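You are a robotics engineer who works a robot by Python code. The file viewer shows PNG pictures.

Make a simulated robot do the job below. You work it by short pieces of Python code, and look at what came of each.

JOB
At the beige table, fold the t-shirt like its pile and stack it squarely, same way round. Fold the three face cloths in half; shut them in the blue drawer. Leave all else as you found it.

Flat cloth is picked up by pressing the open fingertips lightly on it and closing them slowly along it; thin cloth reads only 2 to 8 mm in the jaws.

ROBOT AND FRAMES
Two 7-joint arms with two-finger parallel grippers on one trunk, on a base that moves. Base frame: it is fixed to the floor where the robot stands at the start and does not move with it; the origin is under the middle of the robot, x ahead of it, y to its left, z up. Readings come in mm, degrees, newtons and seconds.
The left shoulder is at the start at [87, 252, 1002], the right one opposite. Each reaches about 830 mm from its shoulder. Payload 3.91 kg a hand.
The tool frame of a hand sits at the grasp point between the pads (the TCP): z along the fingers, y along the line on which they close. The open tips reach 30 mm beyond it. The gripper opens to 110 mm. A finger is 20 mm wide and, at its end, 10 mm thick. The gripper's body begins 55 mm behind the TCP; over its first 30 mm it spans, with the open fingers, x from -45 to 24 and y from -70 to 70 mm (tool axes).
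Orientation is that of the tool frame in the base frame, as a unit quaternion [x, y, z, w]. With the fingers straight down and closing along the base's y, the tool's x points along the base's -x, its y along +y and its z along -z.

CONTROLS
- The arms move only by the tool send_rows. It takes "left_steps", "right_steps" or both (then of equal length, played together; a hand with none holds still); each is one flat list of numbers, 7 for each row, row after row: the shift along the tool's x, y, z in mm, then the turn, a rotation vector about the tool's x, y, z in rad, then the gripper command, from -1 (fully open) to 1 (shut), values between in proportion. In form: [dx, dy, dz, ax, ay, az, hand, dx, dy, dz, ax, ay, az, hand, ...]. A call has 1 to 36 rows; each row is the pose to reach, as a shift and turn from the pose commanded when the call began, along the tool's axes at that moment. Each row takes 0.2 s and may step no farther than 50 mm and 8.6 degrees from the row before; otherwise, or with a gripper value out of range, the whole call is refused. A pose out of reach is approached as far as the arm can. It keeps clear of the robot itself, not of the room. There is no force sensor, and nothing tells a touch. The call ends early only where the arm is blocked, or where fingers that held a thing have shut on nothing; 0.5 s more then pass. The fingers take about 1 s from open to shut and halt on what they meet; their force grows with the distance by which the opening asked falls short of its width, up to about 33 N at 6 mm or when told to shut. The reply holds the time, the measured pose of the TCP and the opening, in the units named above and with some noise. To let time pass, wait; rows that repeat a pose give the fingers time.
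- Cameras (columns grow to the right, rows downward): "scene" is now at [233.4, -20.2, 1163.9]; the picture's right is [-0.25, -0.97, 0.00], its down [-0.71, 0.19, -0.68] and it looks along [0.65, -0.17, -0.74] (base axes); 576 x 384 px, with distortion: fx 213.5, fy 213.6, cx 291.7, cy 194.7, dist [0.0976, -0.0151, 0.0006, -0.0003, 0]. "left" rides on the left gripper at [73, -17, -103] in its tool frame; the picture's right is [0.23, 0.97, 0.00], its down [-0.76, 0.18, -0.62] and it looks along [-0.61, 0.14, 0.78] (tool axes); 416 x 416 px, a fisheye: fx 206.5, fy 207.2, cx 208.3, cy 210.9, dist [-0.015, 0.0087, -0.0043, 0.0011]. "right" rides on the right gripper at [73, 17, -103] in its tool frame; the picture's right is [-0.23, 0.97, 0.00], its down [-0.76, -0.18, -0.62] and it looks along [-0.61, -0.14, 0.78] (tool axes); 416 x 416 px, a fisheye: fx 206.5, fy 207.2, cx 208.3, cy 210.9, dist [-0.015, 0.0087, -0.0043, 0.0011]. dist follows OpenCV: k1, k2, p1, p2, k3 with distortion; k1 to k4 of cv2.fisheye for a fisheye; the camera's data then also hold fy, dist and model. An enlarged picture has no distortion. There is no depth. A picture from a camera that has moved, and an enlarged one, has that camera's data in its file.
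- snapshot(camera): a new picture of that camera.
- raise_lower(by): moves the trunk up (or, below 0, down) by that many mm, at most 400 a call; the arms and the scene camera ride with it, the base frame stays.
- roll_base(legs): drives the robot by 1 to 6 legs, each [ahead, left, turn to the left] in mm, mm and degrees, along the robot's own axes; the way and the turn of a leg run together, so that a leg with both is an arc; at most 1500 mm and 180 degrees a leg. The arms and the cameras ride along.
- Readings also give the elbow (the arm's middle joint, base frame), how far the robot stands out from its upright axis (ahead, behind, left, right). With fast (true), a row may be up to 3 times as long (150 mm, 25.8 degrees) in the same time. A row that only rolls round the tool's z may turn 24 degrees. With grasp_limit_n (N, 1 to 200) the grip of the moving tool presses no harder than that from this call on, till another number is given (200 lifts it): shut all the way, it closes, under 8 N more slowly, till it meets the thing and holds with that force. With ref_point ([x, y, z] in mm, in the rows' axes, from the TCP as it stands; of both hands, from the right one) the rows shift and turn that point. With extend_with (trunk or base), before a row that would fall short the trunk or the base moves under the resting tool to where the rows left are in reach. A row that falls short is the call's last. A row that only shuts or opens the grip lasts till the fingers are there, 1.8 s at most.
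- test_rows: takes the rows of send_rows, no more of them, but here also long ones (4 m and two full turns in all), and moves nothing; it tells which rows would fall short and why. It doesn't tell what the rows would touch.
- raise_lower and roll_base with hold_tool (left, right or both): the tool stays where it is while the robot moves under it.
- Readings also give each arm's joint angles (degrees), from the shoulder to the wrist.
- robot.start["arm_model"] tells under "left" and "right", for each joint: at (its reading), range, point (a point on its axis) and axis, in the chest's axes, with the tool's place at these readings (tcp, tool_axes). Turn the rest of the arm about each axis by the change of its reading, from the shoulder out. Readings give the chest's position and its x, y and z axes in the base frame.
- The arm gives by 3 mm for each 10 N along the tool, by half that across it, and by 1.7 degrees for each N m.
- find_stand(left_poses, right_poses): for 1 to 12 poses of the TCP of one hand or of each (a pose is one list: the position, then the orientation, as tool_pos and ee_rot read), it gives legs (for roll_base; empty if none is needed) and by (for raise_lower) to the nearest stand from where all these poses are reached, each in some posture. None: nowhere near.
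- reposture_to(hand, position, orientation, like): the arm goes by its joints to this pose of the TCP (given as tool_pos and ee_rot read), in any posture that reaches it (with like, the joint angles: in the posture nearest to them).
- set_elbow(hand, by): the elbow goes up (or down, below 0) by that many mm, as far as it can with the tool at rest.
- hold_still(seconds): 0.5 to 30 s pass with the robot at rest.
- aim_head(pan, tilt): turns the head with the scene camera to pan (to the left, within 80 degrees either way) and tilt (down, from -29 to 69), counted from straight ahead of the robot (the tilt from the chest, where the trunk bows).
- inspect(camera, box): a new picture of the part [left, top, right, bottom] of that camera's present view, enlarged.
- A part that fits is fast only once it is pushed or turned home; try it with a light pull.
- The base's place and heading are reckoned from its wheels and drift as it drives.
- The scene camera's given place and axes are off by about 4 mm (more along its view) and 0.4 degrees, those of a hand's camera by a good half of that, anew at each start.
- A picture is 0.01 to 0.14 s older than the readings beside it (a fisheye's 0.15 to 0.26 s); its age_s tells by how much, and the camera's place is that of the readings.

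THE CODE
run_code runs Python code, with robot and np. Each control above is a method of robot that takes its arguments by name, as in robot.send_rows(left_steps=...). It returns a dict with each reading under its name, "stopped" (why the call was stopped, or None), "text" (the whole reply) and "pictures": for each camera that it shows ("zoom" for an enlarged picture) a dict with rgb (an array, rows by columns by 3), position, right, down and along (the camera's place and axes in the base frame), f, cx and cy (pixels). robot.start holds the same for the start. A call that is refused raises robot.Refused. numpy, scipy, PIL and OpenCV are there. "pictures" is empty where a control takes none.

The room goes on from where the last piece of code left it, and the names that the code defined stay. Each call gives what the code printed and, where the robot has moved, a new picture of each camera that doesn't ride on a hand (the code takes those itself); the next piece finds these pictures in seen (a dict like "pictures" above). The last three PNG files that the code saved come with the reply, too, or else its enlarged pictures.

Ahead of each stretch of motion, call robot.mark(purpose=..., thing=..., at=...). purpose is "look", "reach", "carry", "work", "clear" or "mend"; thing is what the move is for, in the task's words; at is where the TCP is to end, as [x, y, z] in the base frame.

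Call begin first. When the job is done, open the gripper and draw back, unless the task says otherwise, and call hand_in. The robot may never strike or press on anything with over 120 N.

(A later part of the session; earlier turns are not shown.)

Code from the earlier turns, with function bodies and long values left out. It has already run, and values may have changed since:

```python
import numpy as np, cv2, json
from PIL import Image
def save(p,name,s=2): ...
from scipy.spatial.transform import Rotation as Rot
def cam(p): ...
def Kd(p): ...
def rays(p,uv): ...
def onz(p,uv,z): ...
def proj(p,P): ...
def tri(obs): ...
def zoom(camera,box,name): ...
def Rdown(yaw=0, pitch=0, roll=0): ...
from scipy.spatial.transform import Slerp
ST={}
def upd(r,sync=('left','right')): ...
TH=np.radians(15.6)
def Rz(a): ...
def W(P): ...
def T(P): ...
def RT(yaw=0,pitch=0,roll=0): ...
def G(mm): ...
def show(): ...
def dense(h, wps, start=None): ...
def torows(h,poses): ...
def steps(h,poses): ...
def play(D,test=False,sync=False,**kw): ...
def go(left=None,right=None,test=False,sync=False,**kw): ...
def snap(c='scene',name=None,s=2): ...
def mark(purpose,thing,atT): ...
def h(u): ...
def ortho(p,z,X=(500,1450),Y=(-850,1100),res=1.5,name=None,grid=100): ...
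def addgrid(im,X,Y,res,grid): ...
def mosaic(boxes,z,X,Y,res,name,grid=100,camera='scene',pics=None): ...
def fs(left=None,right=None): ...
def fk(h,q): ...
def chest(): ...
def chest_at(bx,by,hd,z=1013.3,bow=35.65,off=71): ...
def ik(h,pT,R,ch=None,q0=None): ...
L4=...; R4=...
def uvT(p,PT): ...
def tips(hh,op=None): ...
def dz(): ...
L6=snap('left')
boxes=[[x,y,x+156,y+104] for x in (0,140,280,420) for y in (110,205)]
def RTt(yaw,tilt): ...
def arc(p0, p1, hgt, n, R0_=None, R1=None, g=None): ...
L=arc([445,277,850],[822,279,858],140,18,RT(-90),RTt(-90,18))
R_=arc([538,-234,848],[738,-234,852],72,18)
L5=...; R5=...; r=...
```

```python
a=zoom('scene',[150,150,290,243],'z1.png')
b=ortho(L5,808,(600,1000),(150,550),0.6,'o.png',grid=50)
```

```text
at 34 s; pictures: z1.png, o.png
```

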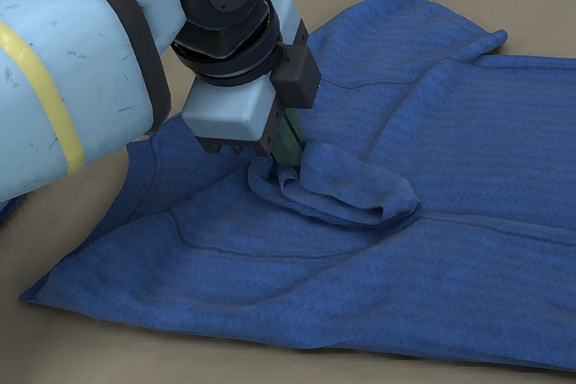

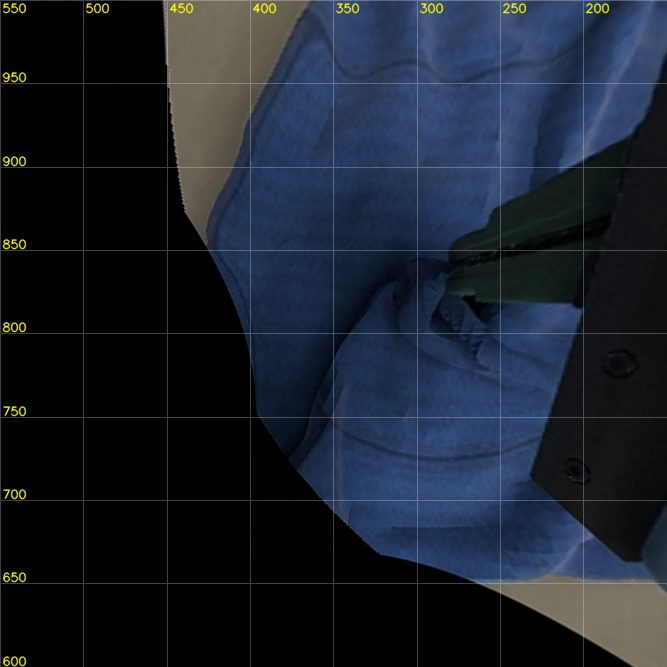

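```python
for nm,a,b in(('left knee',(135,272),(748,355)),('right knee',(152,388),(765,238))):
    X,e=tri([(L4,h(a)),(R4,h(b))]); print(nm,T(X),e)
mark('clear','t-shirt near side',[800,290,930])
L=[([816,281,845],None,1,2),([816,281,845],None,G(40),3),([826,281,858],None,G(52),2),([800,300,935],RTt(-90,15),G(55),3)]
R_=[([738,-234,842],None,1,2),([738,-234,842],None,G(30),3),([750,-234,856],None,G(40),2),([745,-260,925],None,G(45),3)]
r=go(left=L,right=R_); print(dz())
M=mosaic(boxes,806,(400,1400),(-500,900),1.4,'o.png')
```

```text
left knee [145.8 107.5 392.7] [13.3, 13.3]
right knee [ 151.8 -129.   394.2] [15.6, 15.6]
{'left': ([800.3, 301.3, 934.5], [0.3, 1.3, -0.5], 55.4), 'right': ([745.2, -260.0, 925.0], [0.2, 0.0, 0.0], 43.2)}
at 47 s; pictures: scene, o.png
```

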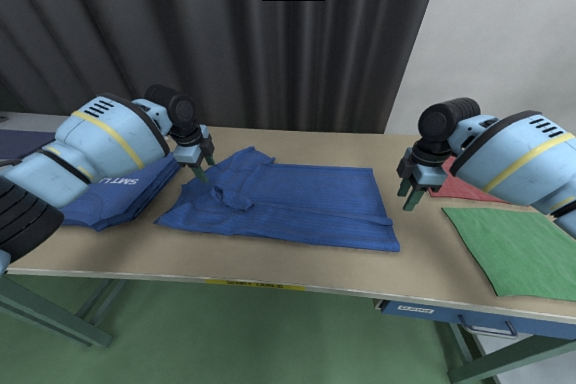

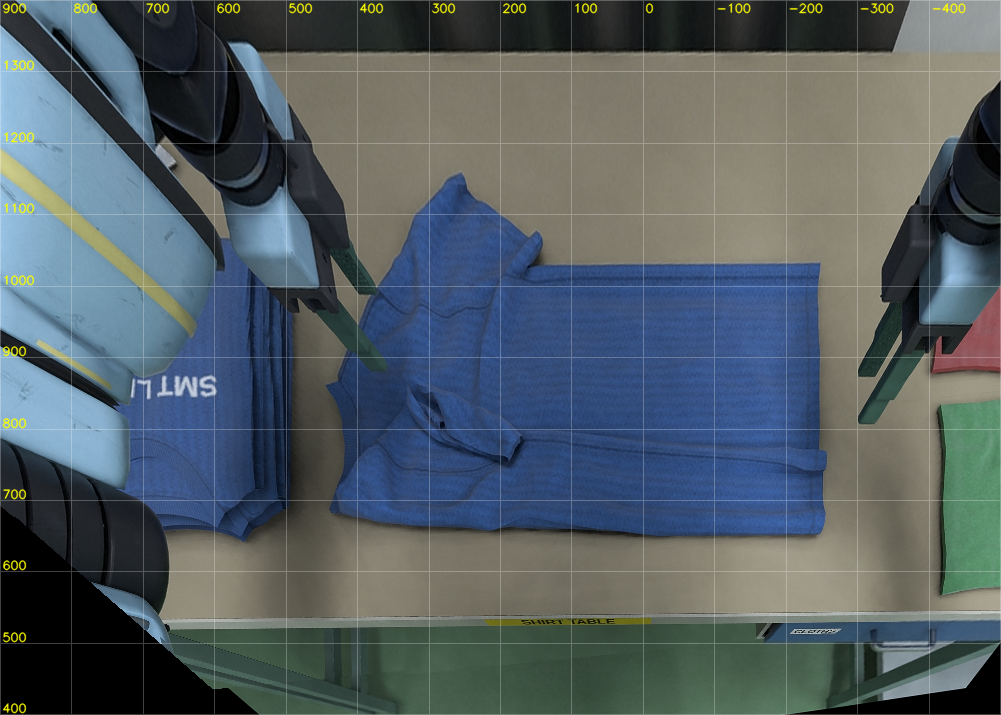

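```python
mark('reach','t-shirt far sleeve and hem corner',[1115,262,835])
r=robot.roll_base(legs=[[330,10,0]]); upd(r)
r=robot.aim_head(pan=0,tilt=58); upd(r); show(); print(ST['stands out'])
boxes=[[x,y,x+180,y+120] for x in (60,220,380) for y in (60,170)]
M=mosaic(boxes,804,(500,1400),(-500,900),1.4,'o.png')
L5=snap('left');R5=snap('right')
a=ortho(L5,806,(900,1250),(120,470),0.6,grid=50); b=ortho(R5,804,(800,1150),(-400,-50),0.6,grid=50)
Image.fromarray(np.hstack([a,b])).save('l.png')
```

```text
left T [1130.5  310.3  934.6] cmd [1130.5  310.3  934.6] z [0.26, -0.0, -0.97] y [0.97, -0.01, 0.26] open 55.4 elbow [ 790.  401. 1073.] j [108.1, 30.7, -66.3, 57.1, 66.6, -86.4, -68.1]
right T [1071.  -250.1  925.1] cmd [1071.  -250.1  925.1] z [0.0, -0.0, -1.0] y [-1.0, 0.01, -0.0] open 43.2 elbow [ 798. -386. 1070.] j [107.9, 29.0, -68.8, 63.7, 74.3, -99.9, -57.8]
base T [425.6   1.6] hdg 15.9 chest [ 477.     1.3 1125.8] trunk [-380.0, 134.0] clock 51.2 stopped None
[750.0, 300.0, 470.0, 470.0]
at 51 s; pictures: scene, o.png, l.png
```

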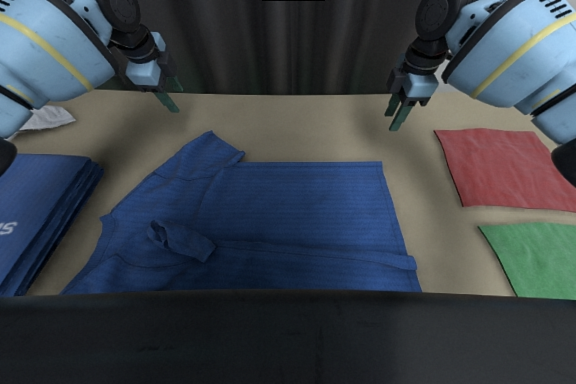

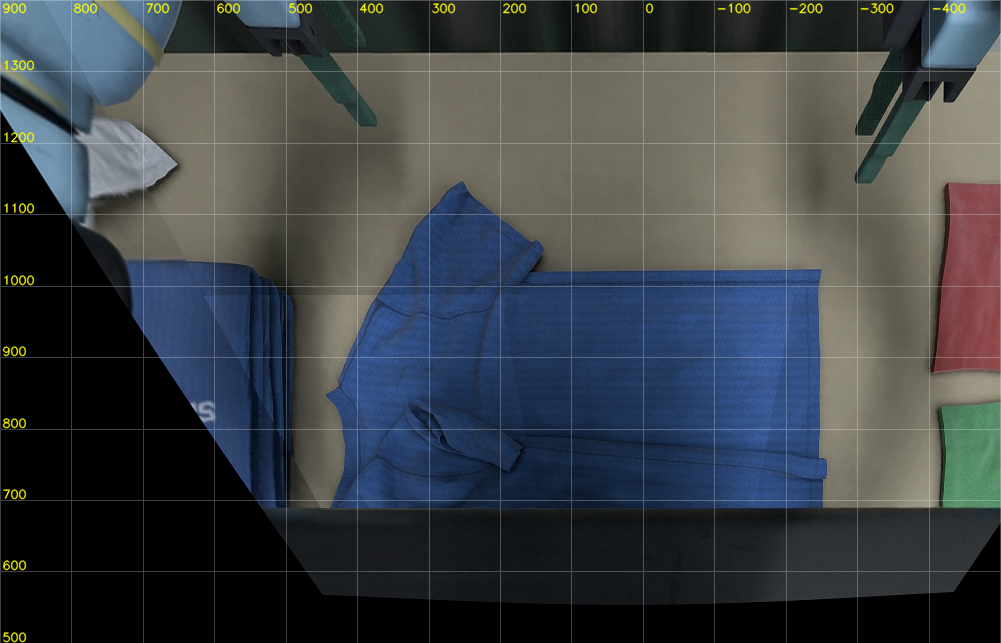

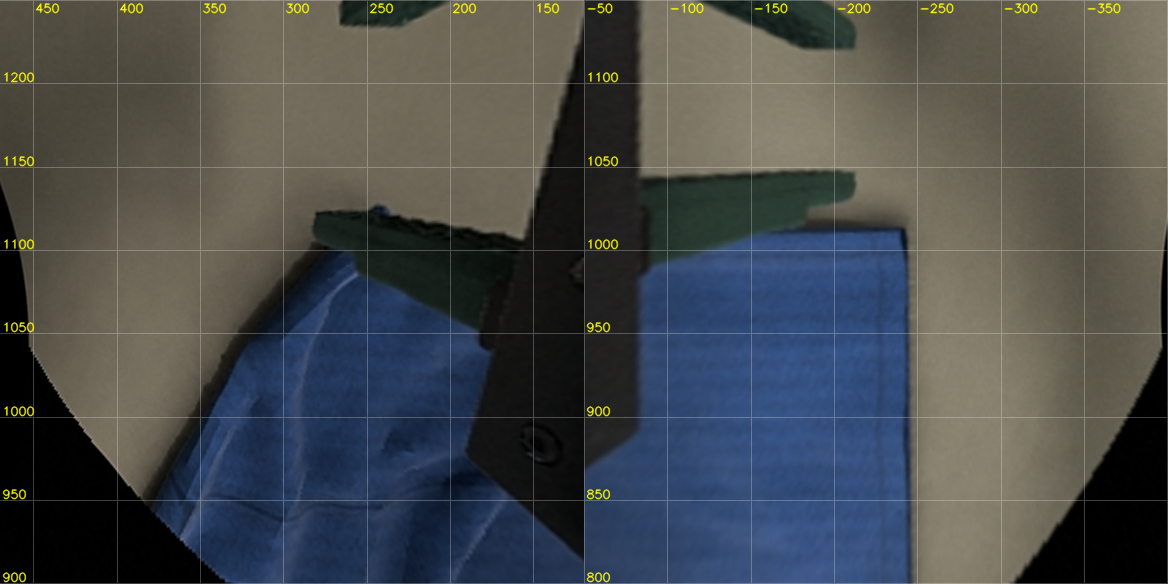

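```python
L=[([1100,258,875],RT(-90),G(58),4),([1090,250,842],None,None,2),([1090,250,831],None,None,2)]
R_=[([1005,-230,875],RT(90),G(44),4),([990,-226,842],None,None,2),([990,-226,830],None,None,2)]
r=go(left=L,right=R_,test=True)
if 'every row' in r['text']:
    r=go(left=L,right=R_); print(dz())
    L5=snap('left');R5=snap('right')
    Image.fromarray(np.hstack([L5['rgb'],R5['rgb']])).resize((1664,832),Image.LANCZOS).save('l.png')
```

```text
left n 8 max step [24.5  3.7]
right n 8 max step [24.6  0.1]
every row is in reach
{'left': ([1089.4, 249.6, 835.8], [-0.6, -0.4, 4.8], 58.4), 'right': ([989.4, -225.8, 833.2], [-0.6, 0.2, 3.2], 43.1)}
at 53 s; pictures: scene, l.png
```

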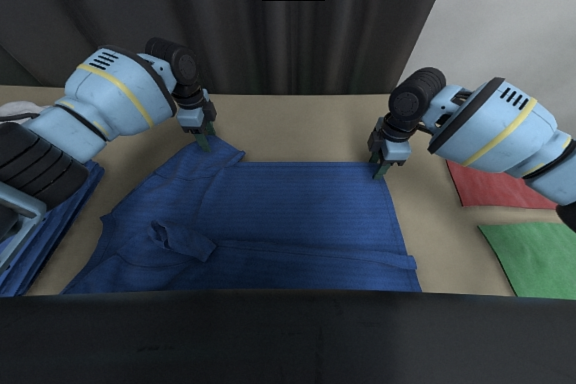

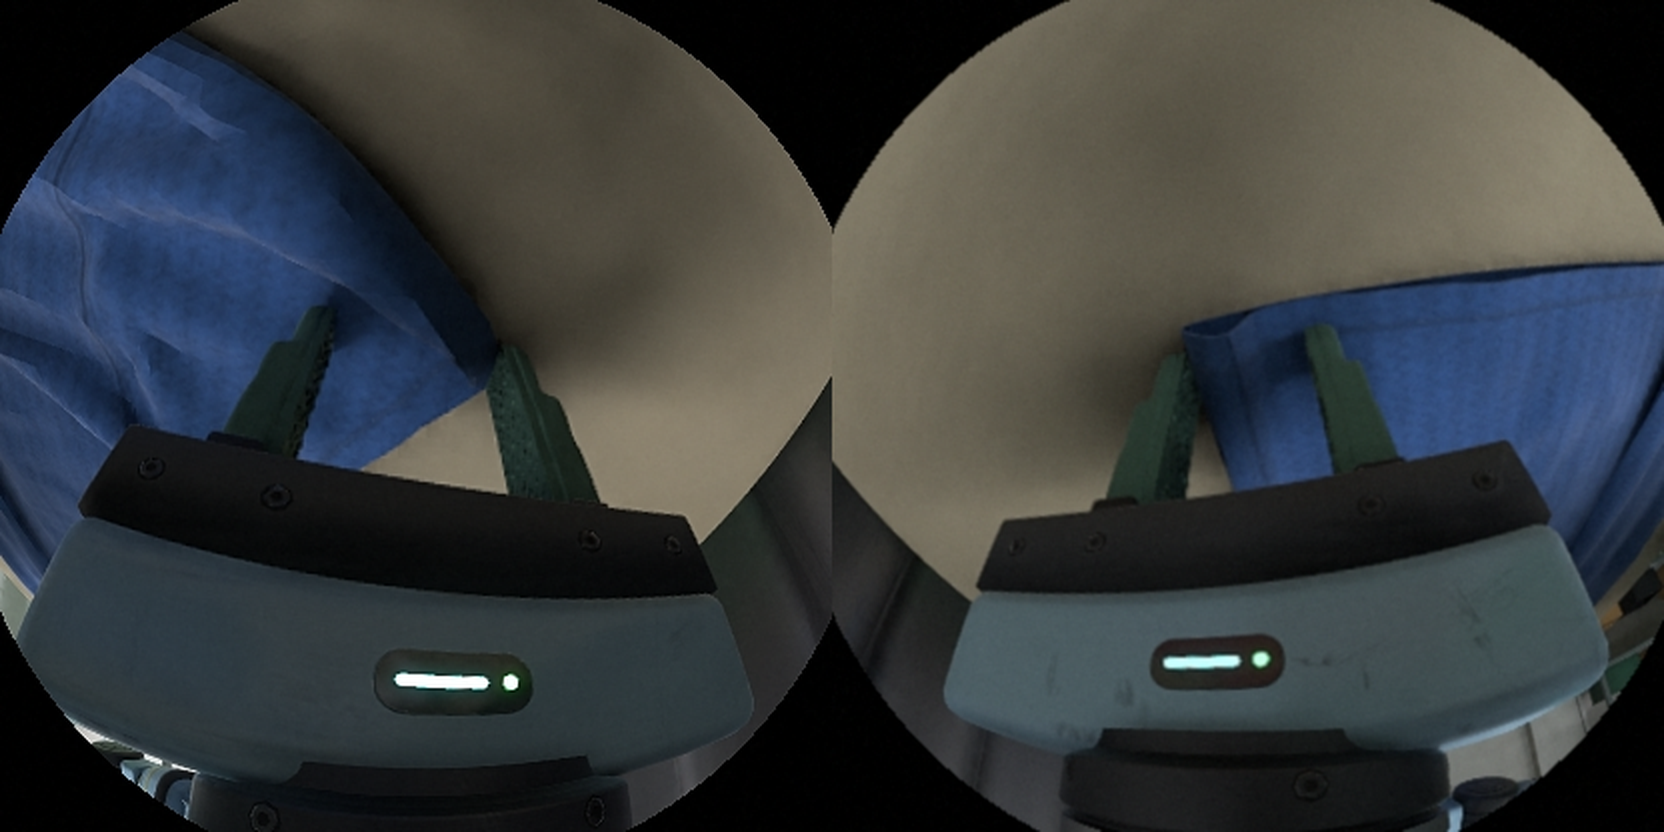

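```python
r=go(left=[([1070,250,832.5],None,1,10),(None,None,1,1)],right=[([976,-226,830.5],None,1,10),(None,None,1,1)]); print(dz(),r['stopped'])
L5=snap('left');R5=snap('right')
Image.fromarray(np.hstack([L5['rgb'],R5['rgb']])).resize((1664,832),Image.LANCZOS).save('l.png')
```

```text
{'left': ([1069.8, 249.3, 835.8], [-0.2, -0.7, 3.3], 3.4), 'right': ([976.6, -225.4, 833.1], [0.6, 0.6, 2.6], 3.4)} None
at 57 s; pictures: scene, l.png
```

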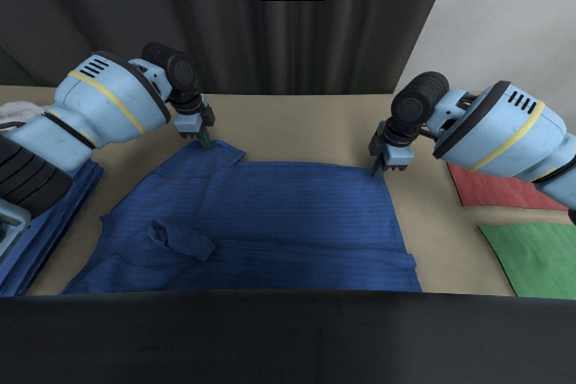

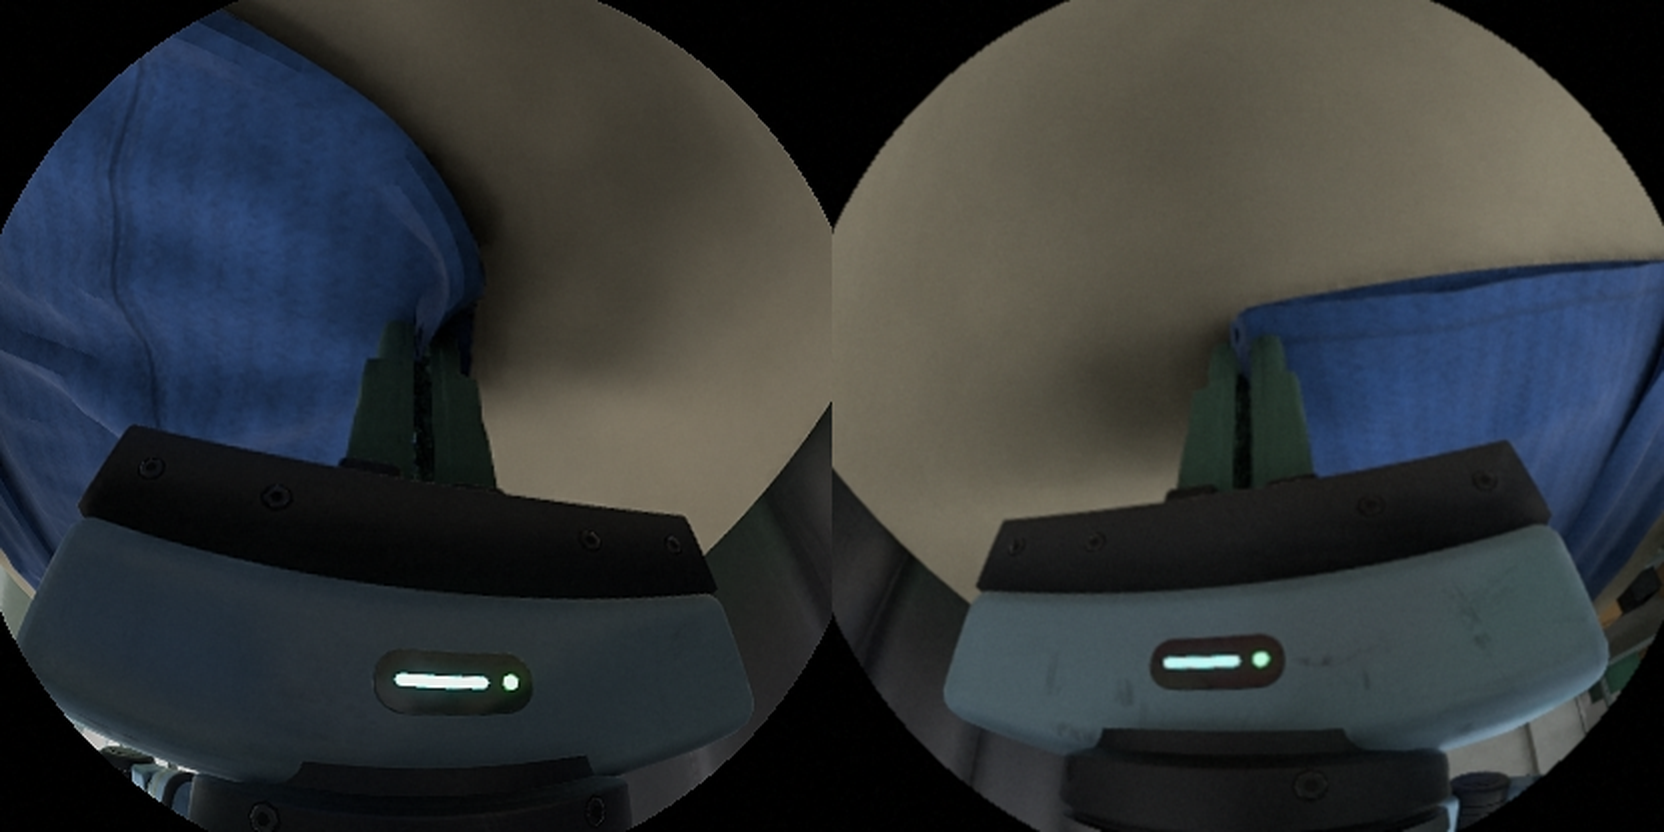

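```python
L=arc([1070,250,834],[818,256,858],105,15,RT(-90),RTt(-90,20))
R_=arc([976,-226,832],[890,-226,850],52,15,RT(90),RTt(90,20))
r=go(left=L,right=R_,test=True)
if 'every row' in r['text']:
    mark('work','t-shirt: fold the far side in',[818,256,858])
    r=go(left=L,right=R_); print(dz())
    L5=snap('left');R5=snap('right')
    Image.fromarray(np.hstack([L5['rgb'],R5['rgb']])).resize((1664,832),Image.LANCZOS).save('l.png')
    M=mosaic(boxes,810,(600,1200),(-400,700),1.0,'o.png')
```

```text
left n 15 max step [33.   2.6]
right n 15 max step [12.5  2.6]
every row is in reach
{'left': ([818.0, 255.6, 858.3], [-0.0, -0.4, 0.3], 3.2), 'right': ([890.5, -225.7, 850.4], [0.5, 0.3, 0.4], 3.4)}
at 61 s; pictures: scene, l.png, o.png
```

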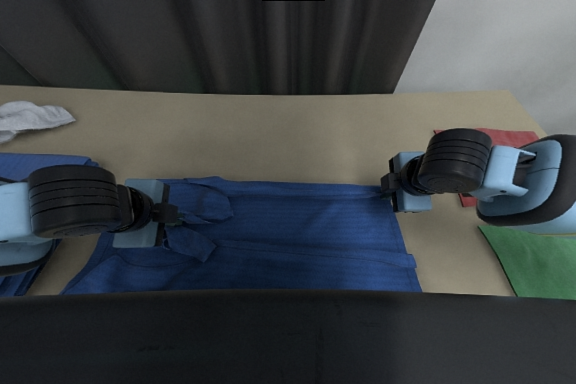

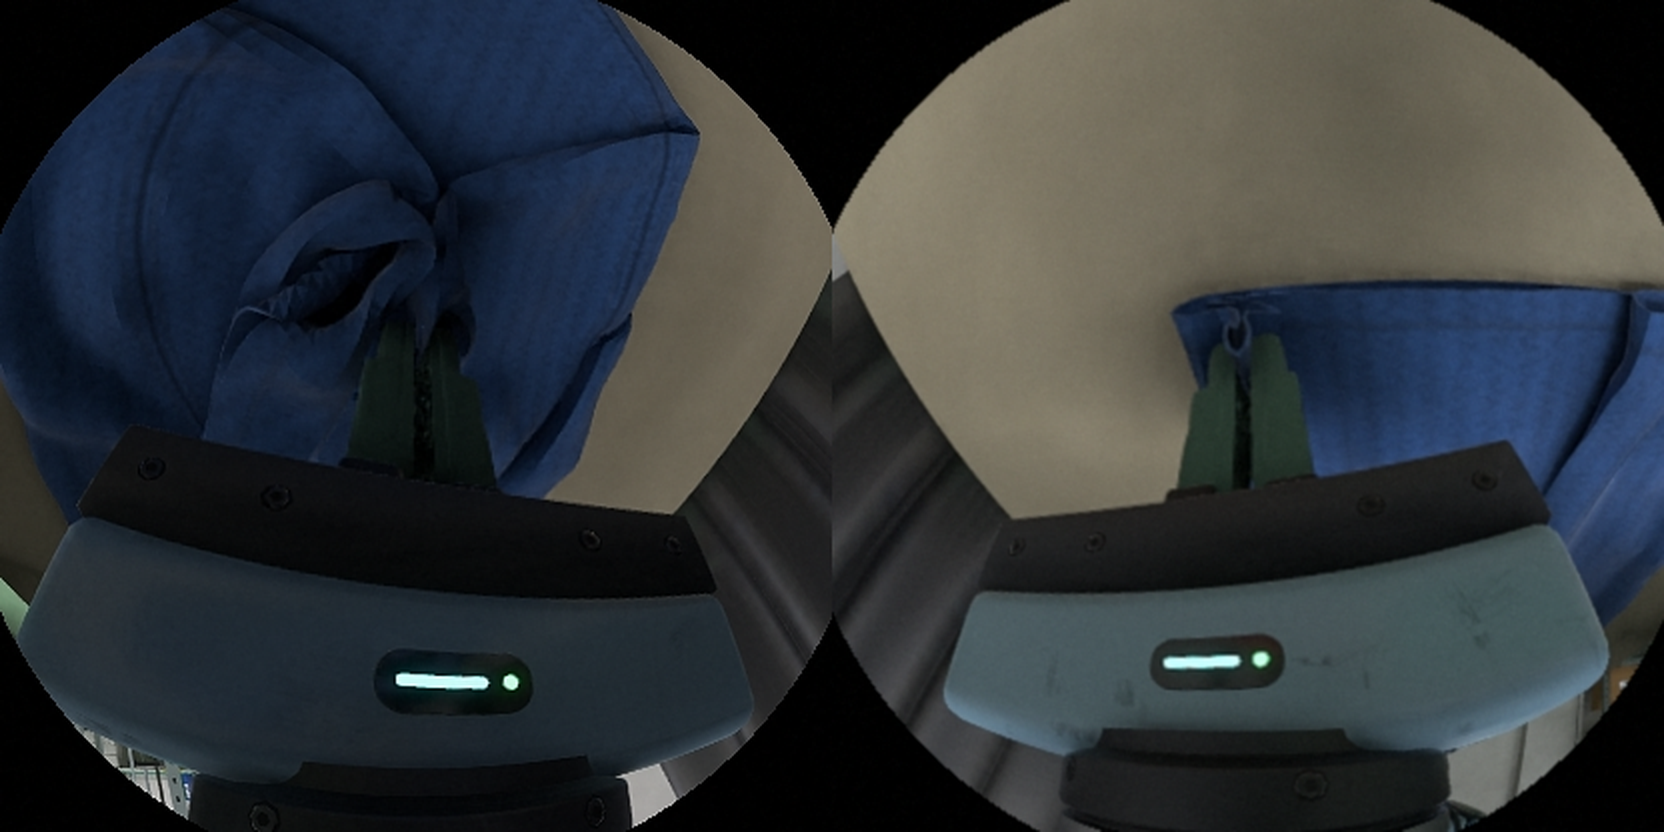

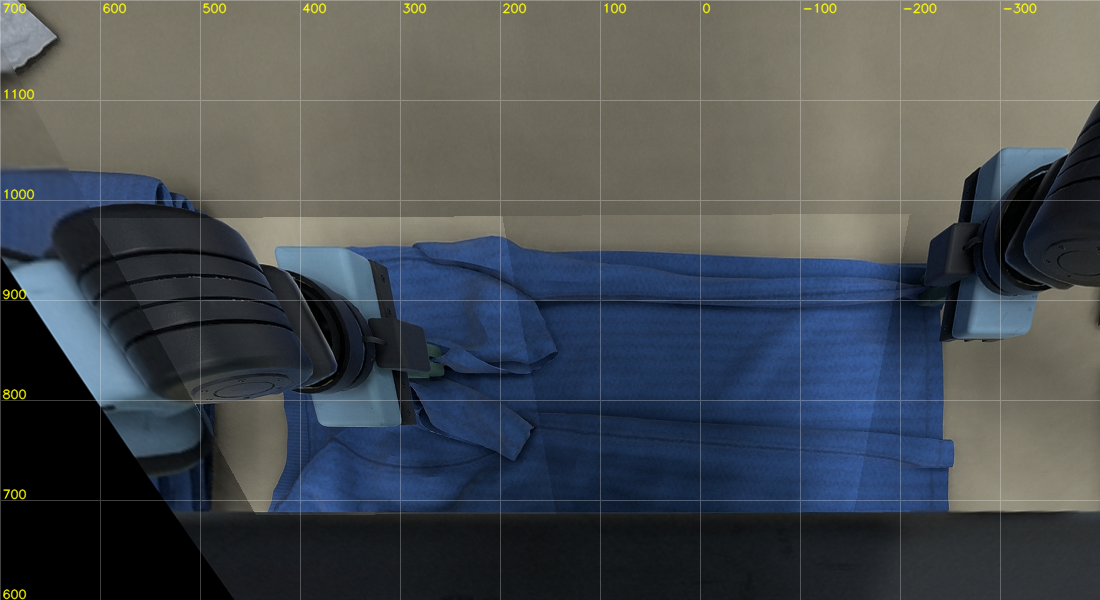

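```python
L=[([790,258,866],RTt(-90,15),None,2),([760,260,860],RTt(-90,10),None,3)]
R_=[([875,-228,856],None,None,2),([858,-229,850],None,None,3)]
r=go(left=L,right=R_,test=True)
if 'every row' in r['text']:
    mark('work','t-shirt: fold the far side in',[760,260,860])
    r=go(left=L,right=R_); print(dz())
    L5=snap('left');R5=snap('right')
    a=ortho(L5,812,(600,1000),(150,550),0.7,grid=50); b=ortho(R5,808,(600,1000),(-400,0),0.7,grid=50)
    Image.fromarray(np.hstack([a,b])).save('l.png')
    M=mosaic(boxes,810,(600,1200),(-400,700),1.0,'o.png')
```

```text
left n 5 max step [16.   2.5]
right n 5 max step [9.1 0. ]
left hand would fall short: row 3, 4, 5 (row 3: joint 4 at its end (1 is at the shoulder); short by 11.0 mm and 1.0 degrees; the last pose is in reach with the trunk moved by 50.0 mm; with extend_with the robot looks for a place from which the rows are in reach)
at 61 s; pictures: scene
```

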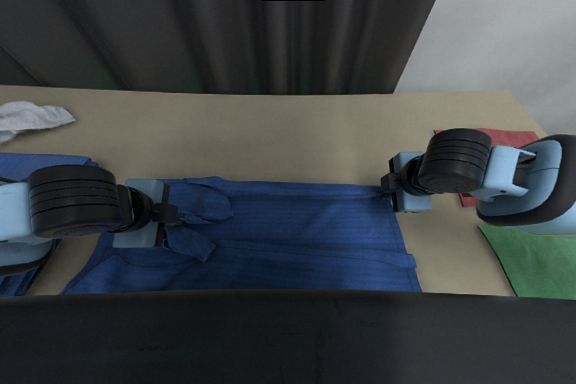

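```python
L=[([796,258,866],RTt(-90,10),None,2),([768,260,860],RTt(-90,0),None,3)]
r=go(left=L,right=R_,test=True)
if 'every row' in r['text']:
    mark('work','t-shirt: fold the far side in',[768,260,860])
    r=go(left=L,right=R_); print(dz())
    L5=snap('left');R5=snap('right')
    a=ortho(L5,812,(600,1000),(150,550),0.7,grid=50); b=ortho(R5,808,(600,1000),(-400,0),0.7,grid=50)
    Image.fromarray(np.hstack([a,b])).save('l.png')
    M=mosaic(boxes,810,(600,1200),(-400,700),1.0,'o.png')
```

```text
left n 5 max step [12.7  5. ]
right n 5 max step [9.1 0. ]
every row is in reach
{'left': ([767.5, 259.7, 860.1], [-0.5, -0.3, 0.1], 3.2), 'right': ([858.2, -228.6, 850.3], [0.2, 0.4, 0.3], 3.4)}
at 62 s; pictures: scene, l.png, o.png
```

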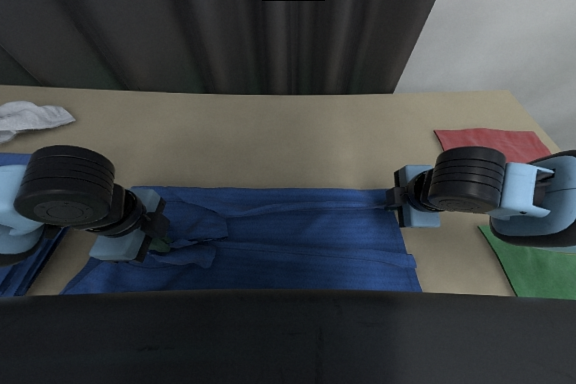

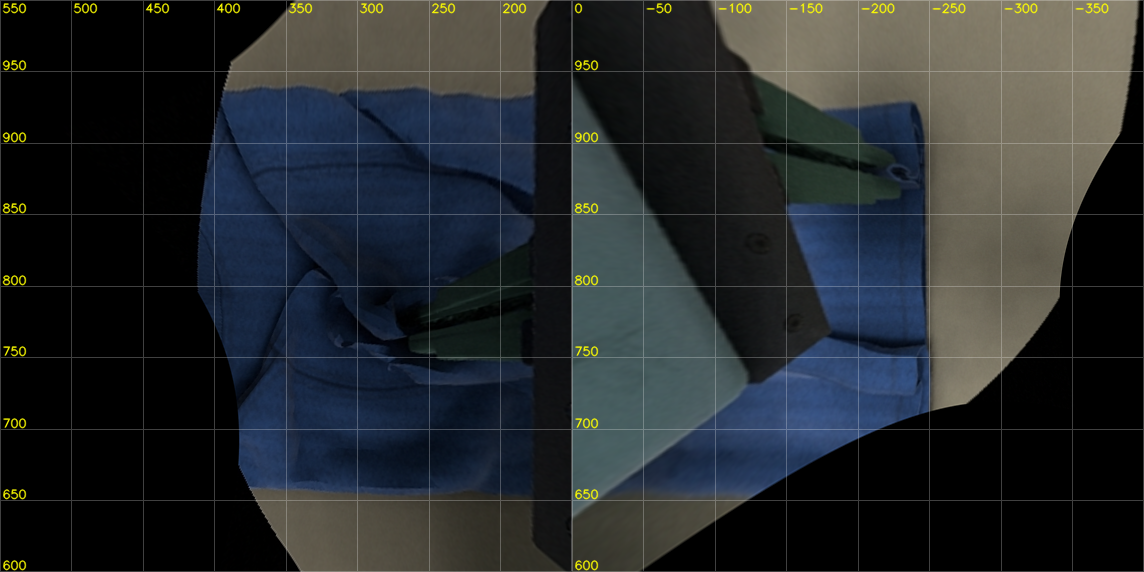

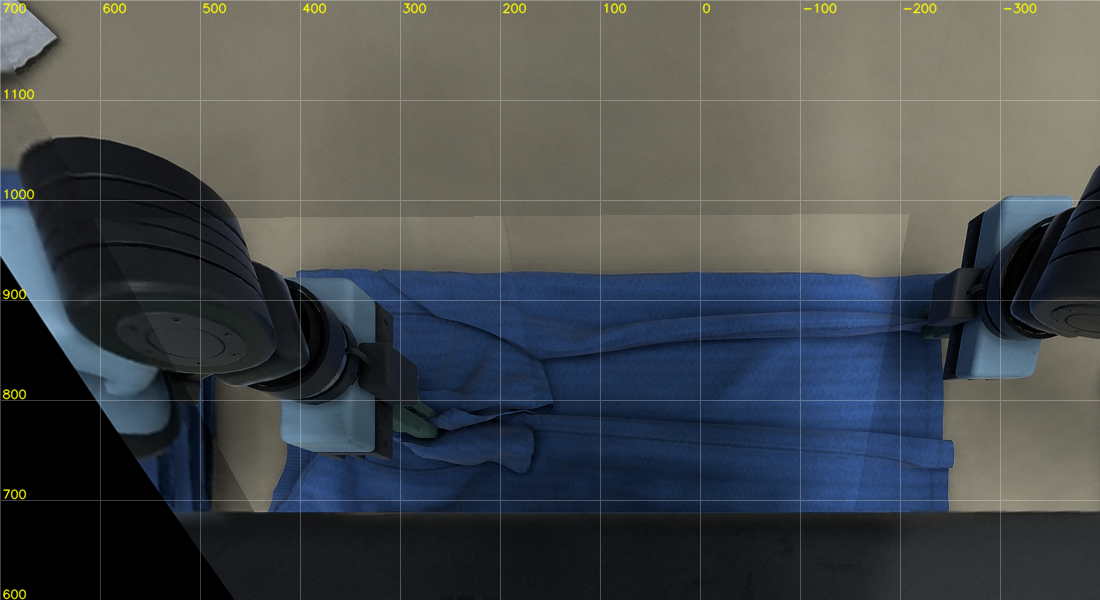

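```python
mark('clear','t-shirt far side',[790,240,940])
L=[([768,260,850],None,1,1),([768,260,850],None,G(40),3),([765,260,872],None,G(50),2),([790,245,940],RTt(-80,0),G(50),3)]
R_=[([856,-229,843],None,1,1),([854,-229,843],None,G(34),3),([832,-229,850],RTt(90,14),G(40),2),([850,-245,925],RTt(100,0),G(46),3)]
r=go(left=L,right=R_,test=True)
if 'every row' in r['text']:
    r=go(left=L,right=R_); print(dz())
    L5=snap('left');R5=snap('right')
    a=ortho(L5,812,(600,1000),(100,500),0.7,grid=50); b=ortho(R5,808,(600,1000),(-400,0),0.7,grid=50)
    Image.fromarray(np.hstack([a,b])).save('l.png')
    M=mosaic(boxes,810,(600,1200),(-400,700),1.0,'o.png'); show()
```

```text
left n 9 max step [31.3  3.3]
right n 9 max step [37.7  5.7]
every row is in reach
{'left': ([789.6, 244.8, 940.3], [-0.4, -0.2, 0.3], 50.2), 'right': ([850.1, -244.5, 925.3], [0.1, 0.5, 0.3], 44.3)}
left T [789.6 244.8 940.3] cmd [790. 245. 940.] z [0.0, -0.0, -1.0] y [0.98, 0.18, 0.0] open 50.2 elbow [ 680.  523. 1055.] j [96.4, 58.4, -61.9, 136.1, 88.3, -104.2, -5.5]
right T [ 850.1 -244.5  925.3] cmd [ 850. -245.  925.] z [-0.0, 0.0, -1.0] y [-0.98, -0.17, 0.0] open 44.3 elbow [ 701. -506. 1049.] j [97.0, 54.8, -64.5, 123.8, 84.0, -103.1, -34.2]
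base T [425.6   1.6] hdg 15.9 chest [ 477.     1.2 1125.6] trunk [-380.0, 134.0] clock 65.2 stopped None
at 65 s; pictures: scene, l.png, o.png
```

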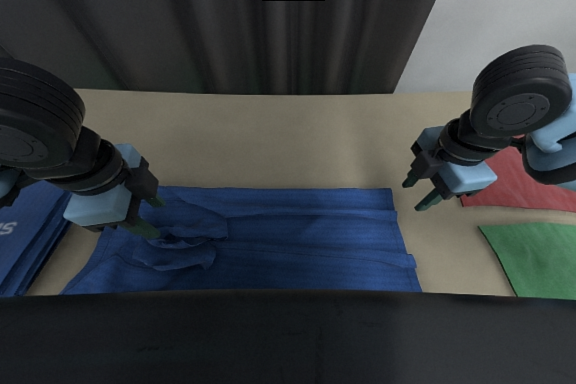

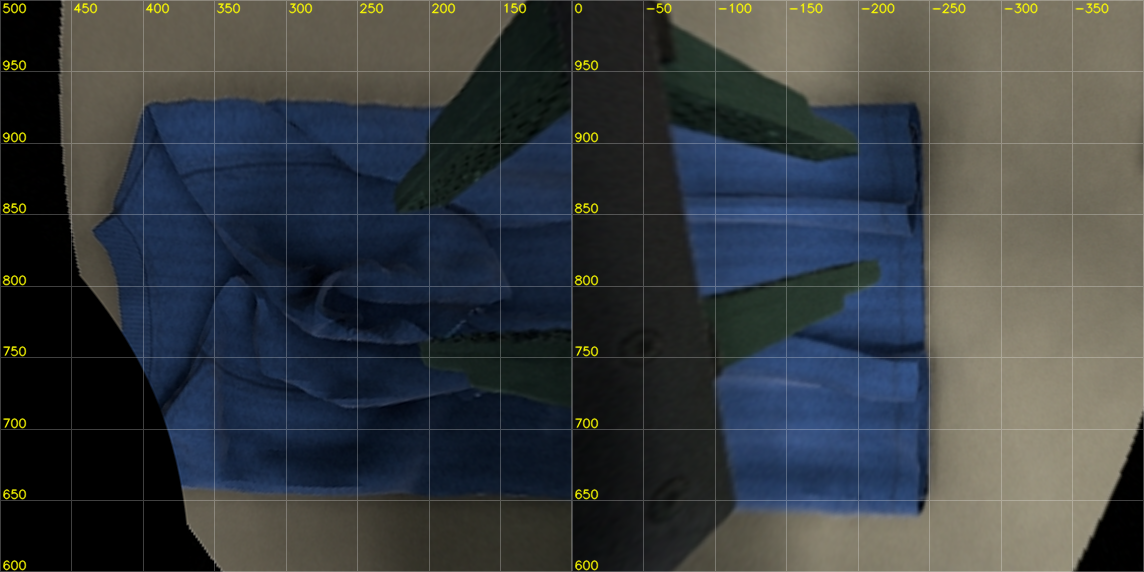

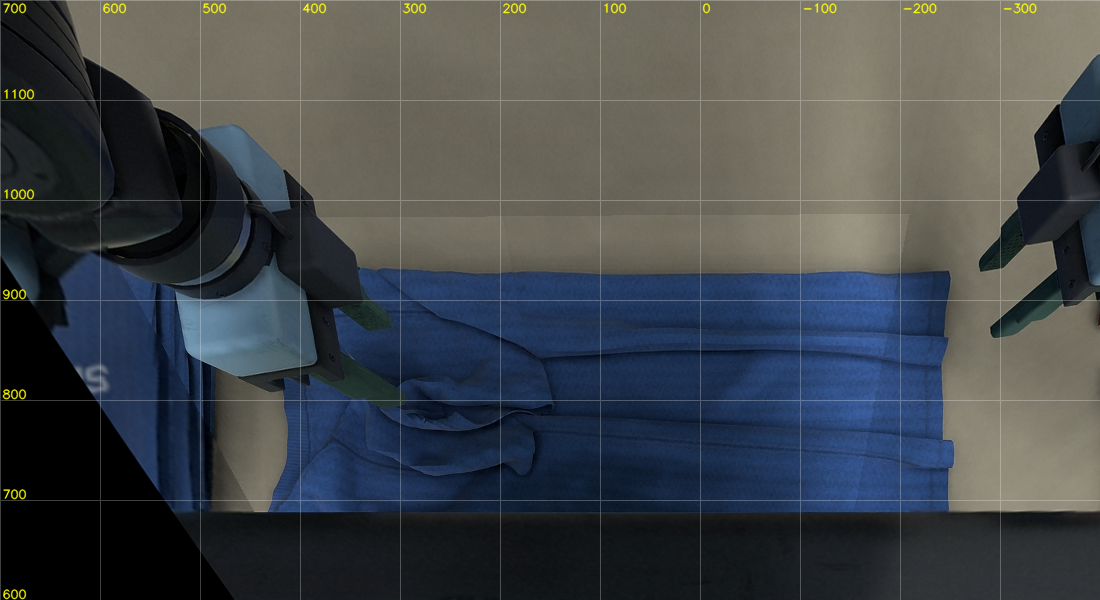

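```python
Za=zoom('scene',[110,185,254,281],'z1.png'); save(L5,'l.png')
def track(hh,wl,ch,q=None):
    out=[]
    for p,R in wl:
        q,e,el=ik(hh,p,R,ch,q); out.append((p,q.round().astype(int).tolist(),e,el.round().astype(int).tolist()))
    return out,q
for bx,by in((300,-120),(340,-120)):
    ch=chest_at(bx,by,0,1125.6,28.5,50)
    for hh,x,yaw in(('left',690,0),('right',890,180)):
        o,q=track(hh,[([x,-225,833],RT(yaw)),([x,-150,980],RT(yaw)),([x,0,1050],RT(yaw)),([x,40,833],RT(yaw))],ch,ST[hh+'_joint angles'])
        for l in o: print(bx,by,hh,l)
```

```text
300 -120 left ([690, -225, 833], [87, -5, -75, 91, 58, -106, 88], 0.0, [653, 73, 952])
300 -120 left ([690, -150, 980], [105, 5, -67, 106, 82, -114, 97], 0.0, [695, 134, 1049])
300 -120 left ([690, 0, 1050], [115, 31, -62, 121, 101, -114, 91], 0.0, [668, 279, 1110])
300 -120 left ([690, 40, 833], [93, 43, -80, 125, 71, -95, 80], 0.0, [608, 337, 1008])
300 -120 right ([890, -225, 833], [105, 19, -85, 73, 78, -87, -127], 0.0, [684, -454, 1045])
300 -120 right ([890, -150, 980], [118, 8, -79, 66, 86, -100, -123], 0.0, [701, -389, 1121])
300 -120 right ([890, 0, 1050], [132, -22, -90, 26, 100, -97, -131], 11.9, [657, -219, 1185])
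300 -120 right ([890, 40, 833], [108, -22, -90, 32, 81, -78, -126], 29.5, [660, -219, 1062])
340 -120 left ([690, -225, 833], [85, -5, -77, 98, 58, -108, 94], 0.0, [686, 73, 942])
340 -120 left ([690, -150, 980], [105, 4, -68, 113, 85, -114, 105], 0.0, [735, 130, 1048])
340 -120 left ([690, 0, 1050], [114, 31, -60, 128, 105, -114, 100], 0.0, [708, 279, 1108])
340 -120 left ([690, 40, 833], [92, 44, -81, 133, 69, -96, 86], 0.0, [640, 344, 1004])
340 -120 right ([890, -225, 833], [102, 24, -82, 85, 75, -90, -120], 0.0, [713, -477, 1030])
340 -120 right ([890, -150, 980], [115, 12, -75, 78, 84, -103, -114], 0.0, [739, -411, 1105])
340 -120 right ([890, 0, 1050], [128, -18, -77, 40, 88, -103, -121], 0.0, [710, -241, 1172])
340 -120 right ([890, 40, 833], [107, -22, -90, 37, 80, -82, -121], 11.2, [699, -219, 1059])
at 65 s; pictures: z1.png, l.png
```

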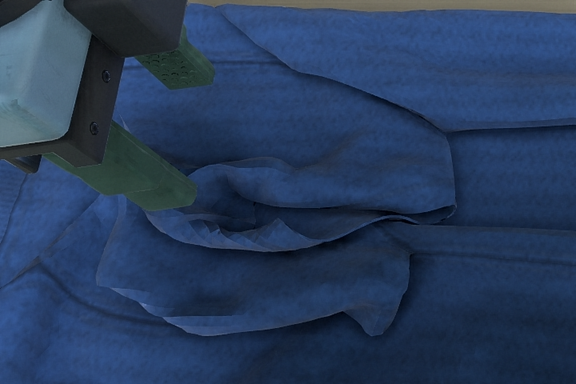

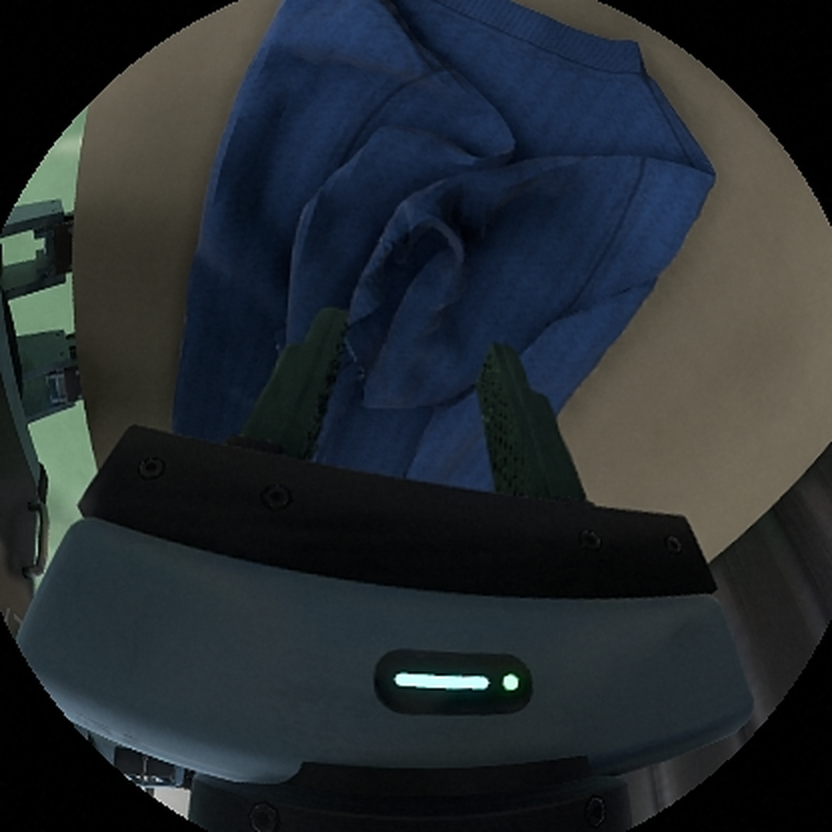

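```python
mark('reach','t-shirt hem',[690,-220,834])
r=robot.roll_base(legs=[[-90,-30,0]]); upd(r); show()
L=[([700,60,930],RT(-50),G(52),4),([688,-190,890],RT(-3),G(52),7),([686,-222,858],RT(0),G(52),2)]
R_=[([830,-260,920],RT(128),G(52),4),([888,-226,880],RT(177),G(52),7),([890,-222,858],RT(180),G(52),2)]
r=go(left=L,right=R_,test=True)
boxes=[[x,y,x+180,y+120] for x in (60,220,380) for y in (60,170)]
M=mosaic(boxes,808,(500,1200),(-400,700),1.0,'o.png')
```

```text
left T [699.5 213.3 940.5] cmd [699.5 213.3 940.5] z [0.0, -0.0, -1.0] y [0.98, 0.17, 0.0] open 50.2 elbow [ 590.  492. 1055.] j [96.4, 58.4, -62.0, 135.8, 88.4, -104.2, -5.7]
right T [ 759.4 -275.7  925.4] cmd [ 759.4 -275.7  925.4] z [0.0, -0.0, -1.0] y [-0.99, -0.17, -0.0] open 44.3 elbow [ 611. -537. 1049.] j [96.9, 54.8, -64.6, 123.9, 83.8, -103.0, -34.0]
base T [337.9 -26.5] hdg 15.6 chest [ 386.4  -29.8 1125.7] trunk [-380.0, 134.0] clock 66.7 stopped None
left n 13 max step [40.9  7.5]
right n 13 max step [21.  7.]
left hand would fall short: row 13 (row 13: the arm would meet the robot's body; short by 16.0 mm and 1.0 degrees; no clear posture reaches the last pose from here; it does with the base -71.0 mm ahead and -71.0 to the left; it does with the tool turned by [-14.0, -4.0, 0.0] degrees about the base axes; with extend_with the robot looks for a place from which the rows are in reach)
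at 67 s; pictures: scene, o.png
```

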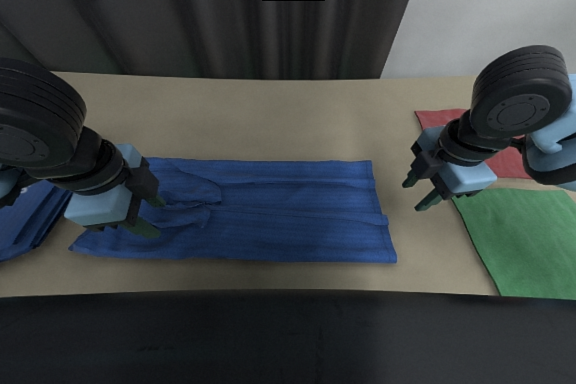

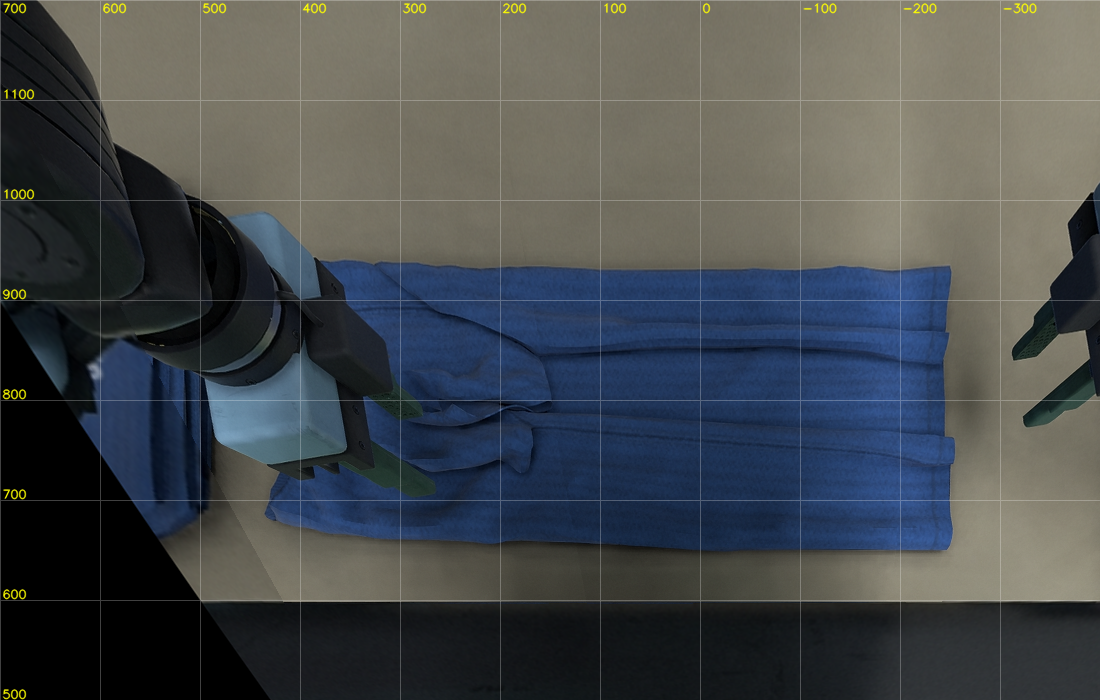

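```python
def quick(**kw):
    D={hh:dense(hh,w) for hh,w in kw.items()}
    n=max(len(v) for v in D.values())
    for hh in D: D[hh]=D[hh]+[D[hh][-1]]*(n-len(D[hh]))
    E={hh:(D[hh] if n<=36 else [D[hh][int(round(i))] for i in np.linspace(0,n-1,36)]) for hh in D}
    return robot.test_rows(**{hh+'_steps':torows(hh,E[hh]) for hh in E})['text'][:170]
for x in (690,720):
  for y in (-120,-150,-180,-210):
    print(x,y,quick(left=[([700,60,930],RT(-50),None,4),([x,y+20,890],RT(0),None,7),([x,y,830],RT(0),None,3)],right=[([830,-260,920],RT(128),None,4),([x+200,y,890],RT(180),None,7),([x+200,y,830],RT(180),None,3)]))
for x in (680,710):
  for y in (60,90,120,150):
    print(x,y,quick(left=[([700,160,930],RT(-50),None,4),([x,y,890],RT(0),None,7),([x,y,830],RT(0),None,3)],right=[([870,-200,920],RT(128),None,4),([x+195,y,890],RT(180),None,7),([x+195,y,830],RT(180),None,3)]))
```

```text
690 -120 every row is in reach
690 -150 every row is in reach
690 -180 every row is in reach
690 -210 every row is in reach
720 -120 every row is in reach
720 -150 every row is in reach
720 -180 every row is in reach
720 -210 every row is in reach
680 60 every row is in reach
680 90 every row is in reach
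680 120 right hand would fall short: row 11, 12, 13, 14 (row 11: the arm would meet the robot's body; short by 16.0 mm and 7.0 degrees; no clear posture reaches the last pose fro
680 150 right hand would fall short: row 10, 11, 12, 13, 14 (row 10: the arm would meet the robot's body; short by 31.0 mm and 6.0 degrees; no clear posture reaches the last pose
710 60 every row is in reach
710 90 right hand would fall short: row 11, 12, 13, 14 (row 11: the arm would meet the robot's body; short by 5.0 mm and 3.0 degrees; the last pose is in reach with the trunk mo
710 120 right hand would fall short: row 10, 11, 12, 13, 14 (row 10: the arm would meet the robot's body; short by 20.0 mm and 4.0 degrees; no clear posture reaches the last pose
710 150 right hand would fall short: row 9, 10, 11, 12, 13, 14 (row 9: the arm would meet the robot's body; short by 6.0 mm and 1.0 degrees; no clear posture reaches the last pos
at 67 s; pictures: scene
```

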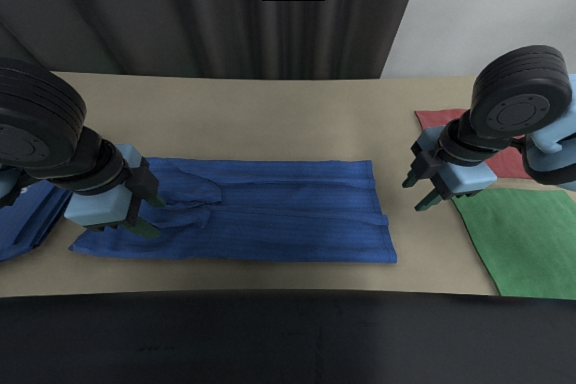

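```python
for x,pit in((695,0),(700,-6),(695,-10),(700,-14),(705,0)):
    y=-230
    print(x,pit,quick(left=[([705,60,930],RT(-50),None,4),([x,y+30,890],RT(0,pit),None,7),([x,y,850],RT(0,pit),None,2),([x,y,830],RT(0,pit),None,2),([x,y+25,830],None,None,2),([x,-150,930],None,None,4),([x,-60,1000],None,None,4),([x,80,860],None,None,4)],
      right=[([830,-260,920],RT(128),None,4),([893,y,890],RT(180),None,7),([893,y,830],RT(180),None,4),([893,y+25,830],None,None,2),([893,-150,930],None,None,4),([893,-60,1000],None,None,4),([893,80,860],None,None,4)]))
```

```text
695 0 left hand would fall short: row 12, 13, 14, 15, 16 (row 12: the arm would meet the robot's body; short by 13.0 mm and 0.0 degrees; another posture of the arm reaches the 
700 -6 left hand would fall short: row 12, 13, 14, 15, 16 (row 12: the arm would meet the robot's body; short by 12.0 mm and 0.0 degrees; another posture of the arm reaches the 
695 -10 left hand would fall short: row 12, 13, 14, 15, 16 (row 12: the arm would meet the robot's body; short by 13.0 mm and 0.0 degrees; another posture of the arm reaches the 
700 -14 left hand would fall short: row 12, 13, 14, 15, 16 (row 12: the arm would meet the robot's body; short by 15.0 mm and 0.0 degrees; another posture of the arm reaches the 
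705 0 left hand would fall short: row 12, 13, 14, 15, 16 (row 12: the arm would meet the robot's body; short by 10.0 mm and 0.0 degrees; another posture of the arm reaches the
at 67 s; pictures: scene
```

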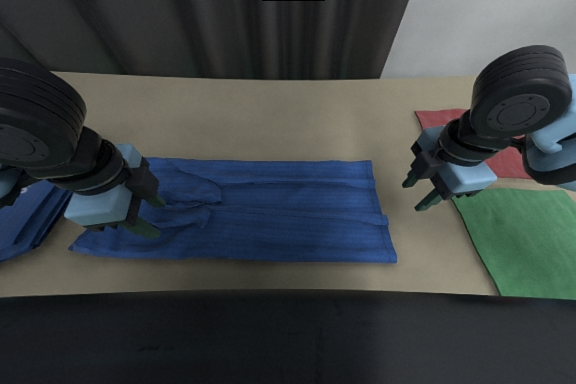

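```python
r=robot.roll_base(legs=[[0,-45,0]]); upd(r); show()
L=[([700,20,930],RT(-50),G(54),4),([692,-195,890],RT(-3),G(54),7),([690,-226,858],RT(0),G(54),2)]
R_=[([830,-290,920],RT(128),G(54),4),([890,-232,880],RT(177),G(54),7),([892,-226,858],RT(180),G(54),2)]
r=go(left=L+[([690,-228,830],None,None,2)],right=R_+[([892,-228,830],None,None,2)],test=True)
if 'every row' in r['text']:
    r=go(left=L,right=R_); show()
    L5=snap('left');R5=snap('right')
    a=ortho(L5,807,(600,1000),(-400,0),0.7,grid=50); b=ortho(R5,807,(600,1000),(-400,0),0.7,grid=50)
    Image.fromarray(np.hstack([a,b])).save('l.png')
```

```text
left T [700.5 167.7 940. ] cmd [700.5 167.7 940. ] z [0.0, -0.0, -1.0] y [0.98, 0.17, 0.0] open 50.2 elbow [ 591.  446. 1055.] j [96.5, 58.4, -62.1, 135.8, 88.4, -104.2, -5.7]
right T [ 760.7 -321.9  925. ] cmd [ 760.7 -321.9  925. ] z [0.0, -0.0, -1.0] y [-0.99, -0.17, -0.0] open 44.3 elbow [ 611. -583. 1049.] j [96.9, 54.8, -64.6, 124.0, 83.8, -103.0, -34.0]
base T [337.6 -76.7] hdg 15.9 chest [ 387.5  -76.  1125.7] trunk [-380.0, 134.0] clock 68.1 stopped None
left n 15 max step [38.8  7.5]
right n 15 max step [21.6  7. ]
every row is in reach
left T [ 690.3 -226.1  858.1] cmd [ 690. -226.  858.] z [0.0, -0.0, -1.0] y [0.0, 1.0, -0.0] open 53.0 elbow [ 714.   81. 1035.] j [103.5, -11.6, -88.8, 89.1, 75.2, -93.9, 99.6]
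right T [ 891.5 -225.8  858. ] cmd [ 892. -226.  858.] z [-0.0, 0.0, -1.0] y [-0.0, -1.0, -0.0] open 54.2 elbow [ 698. -465. 1029.] j [100.3, 29.5, -75.1, 88.4, 74.1, -95.1, -123.5]
base T [337.6 -76.8] hdg 15.9 chest [ 387.6  -75.8 1126.4] trunk [-380.0, 134.0] clock 71.2 stopped None
at 71 s; pictures: scene, l.png
```

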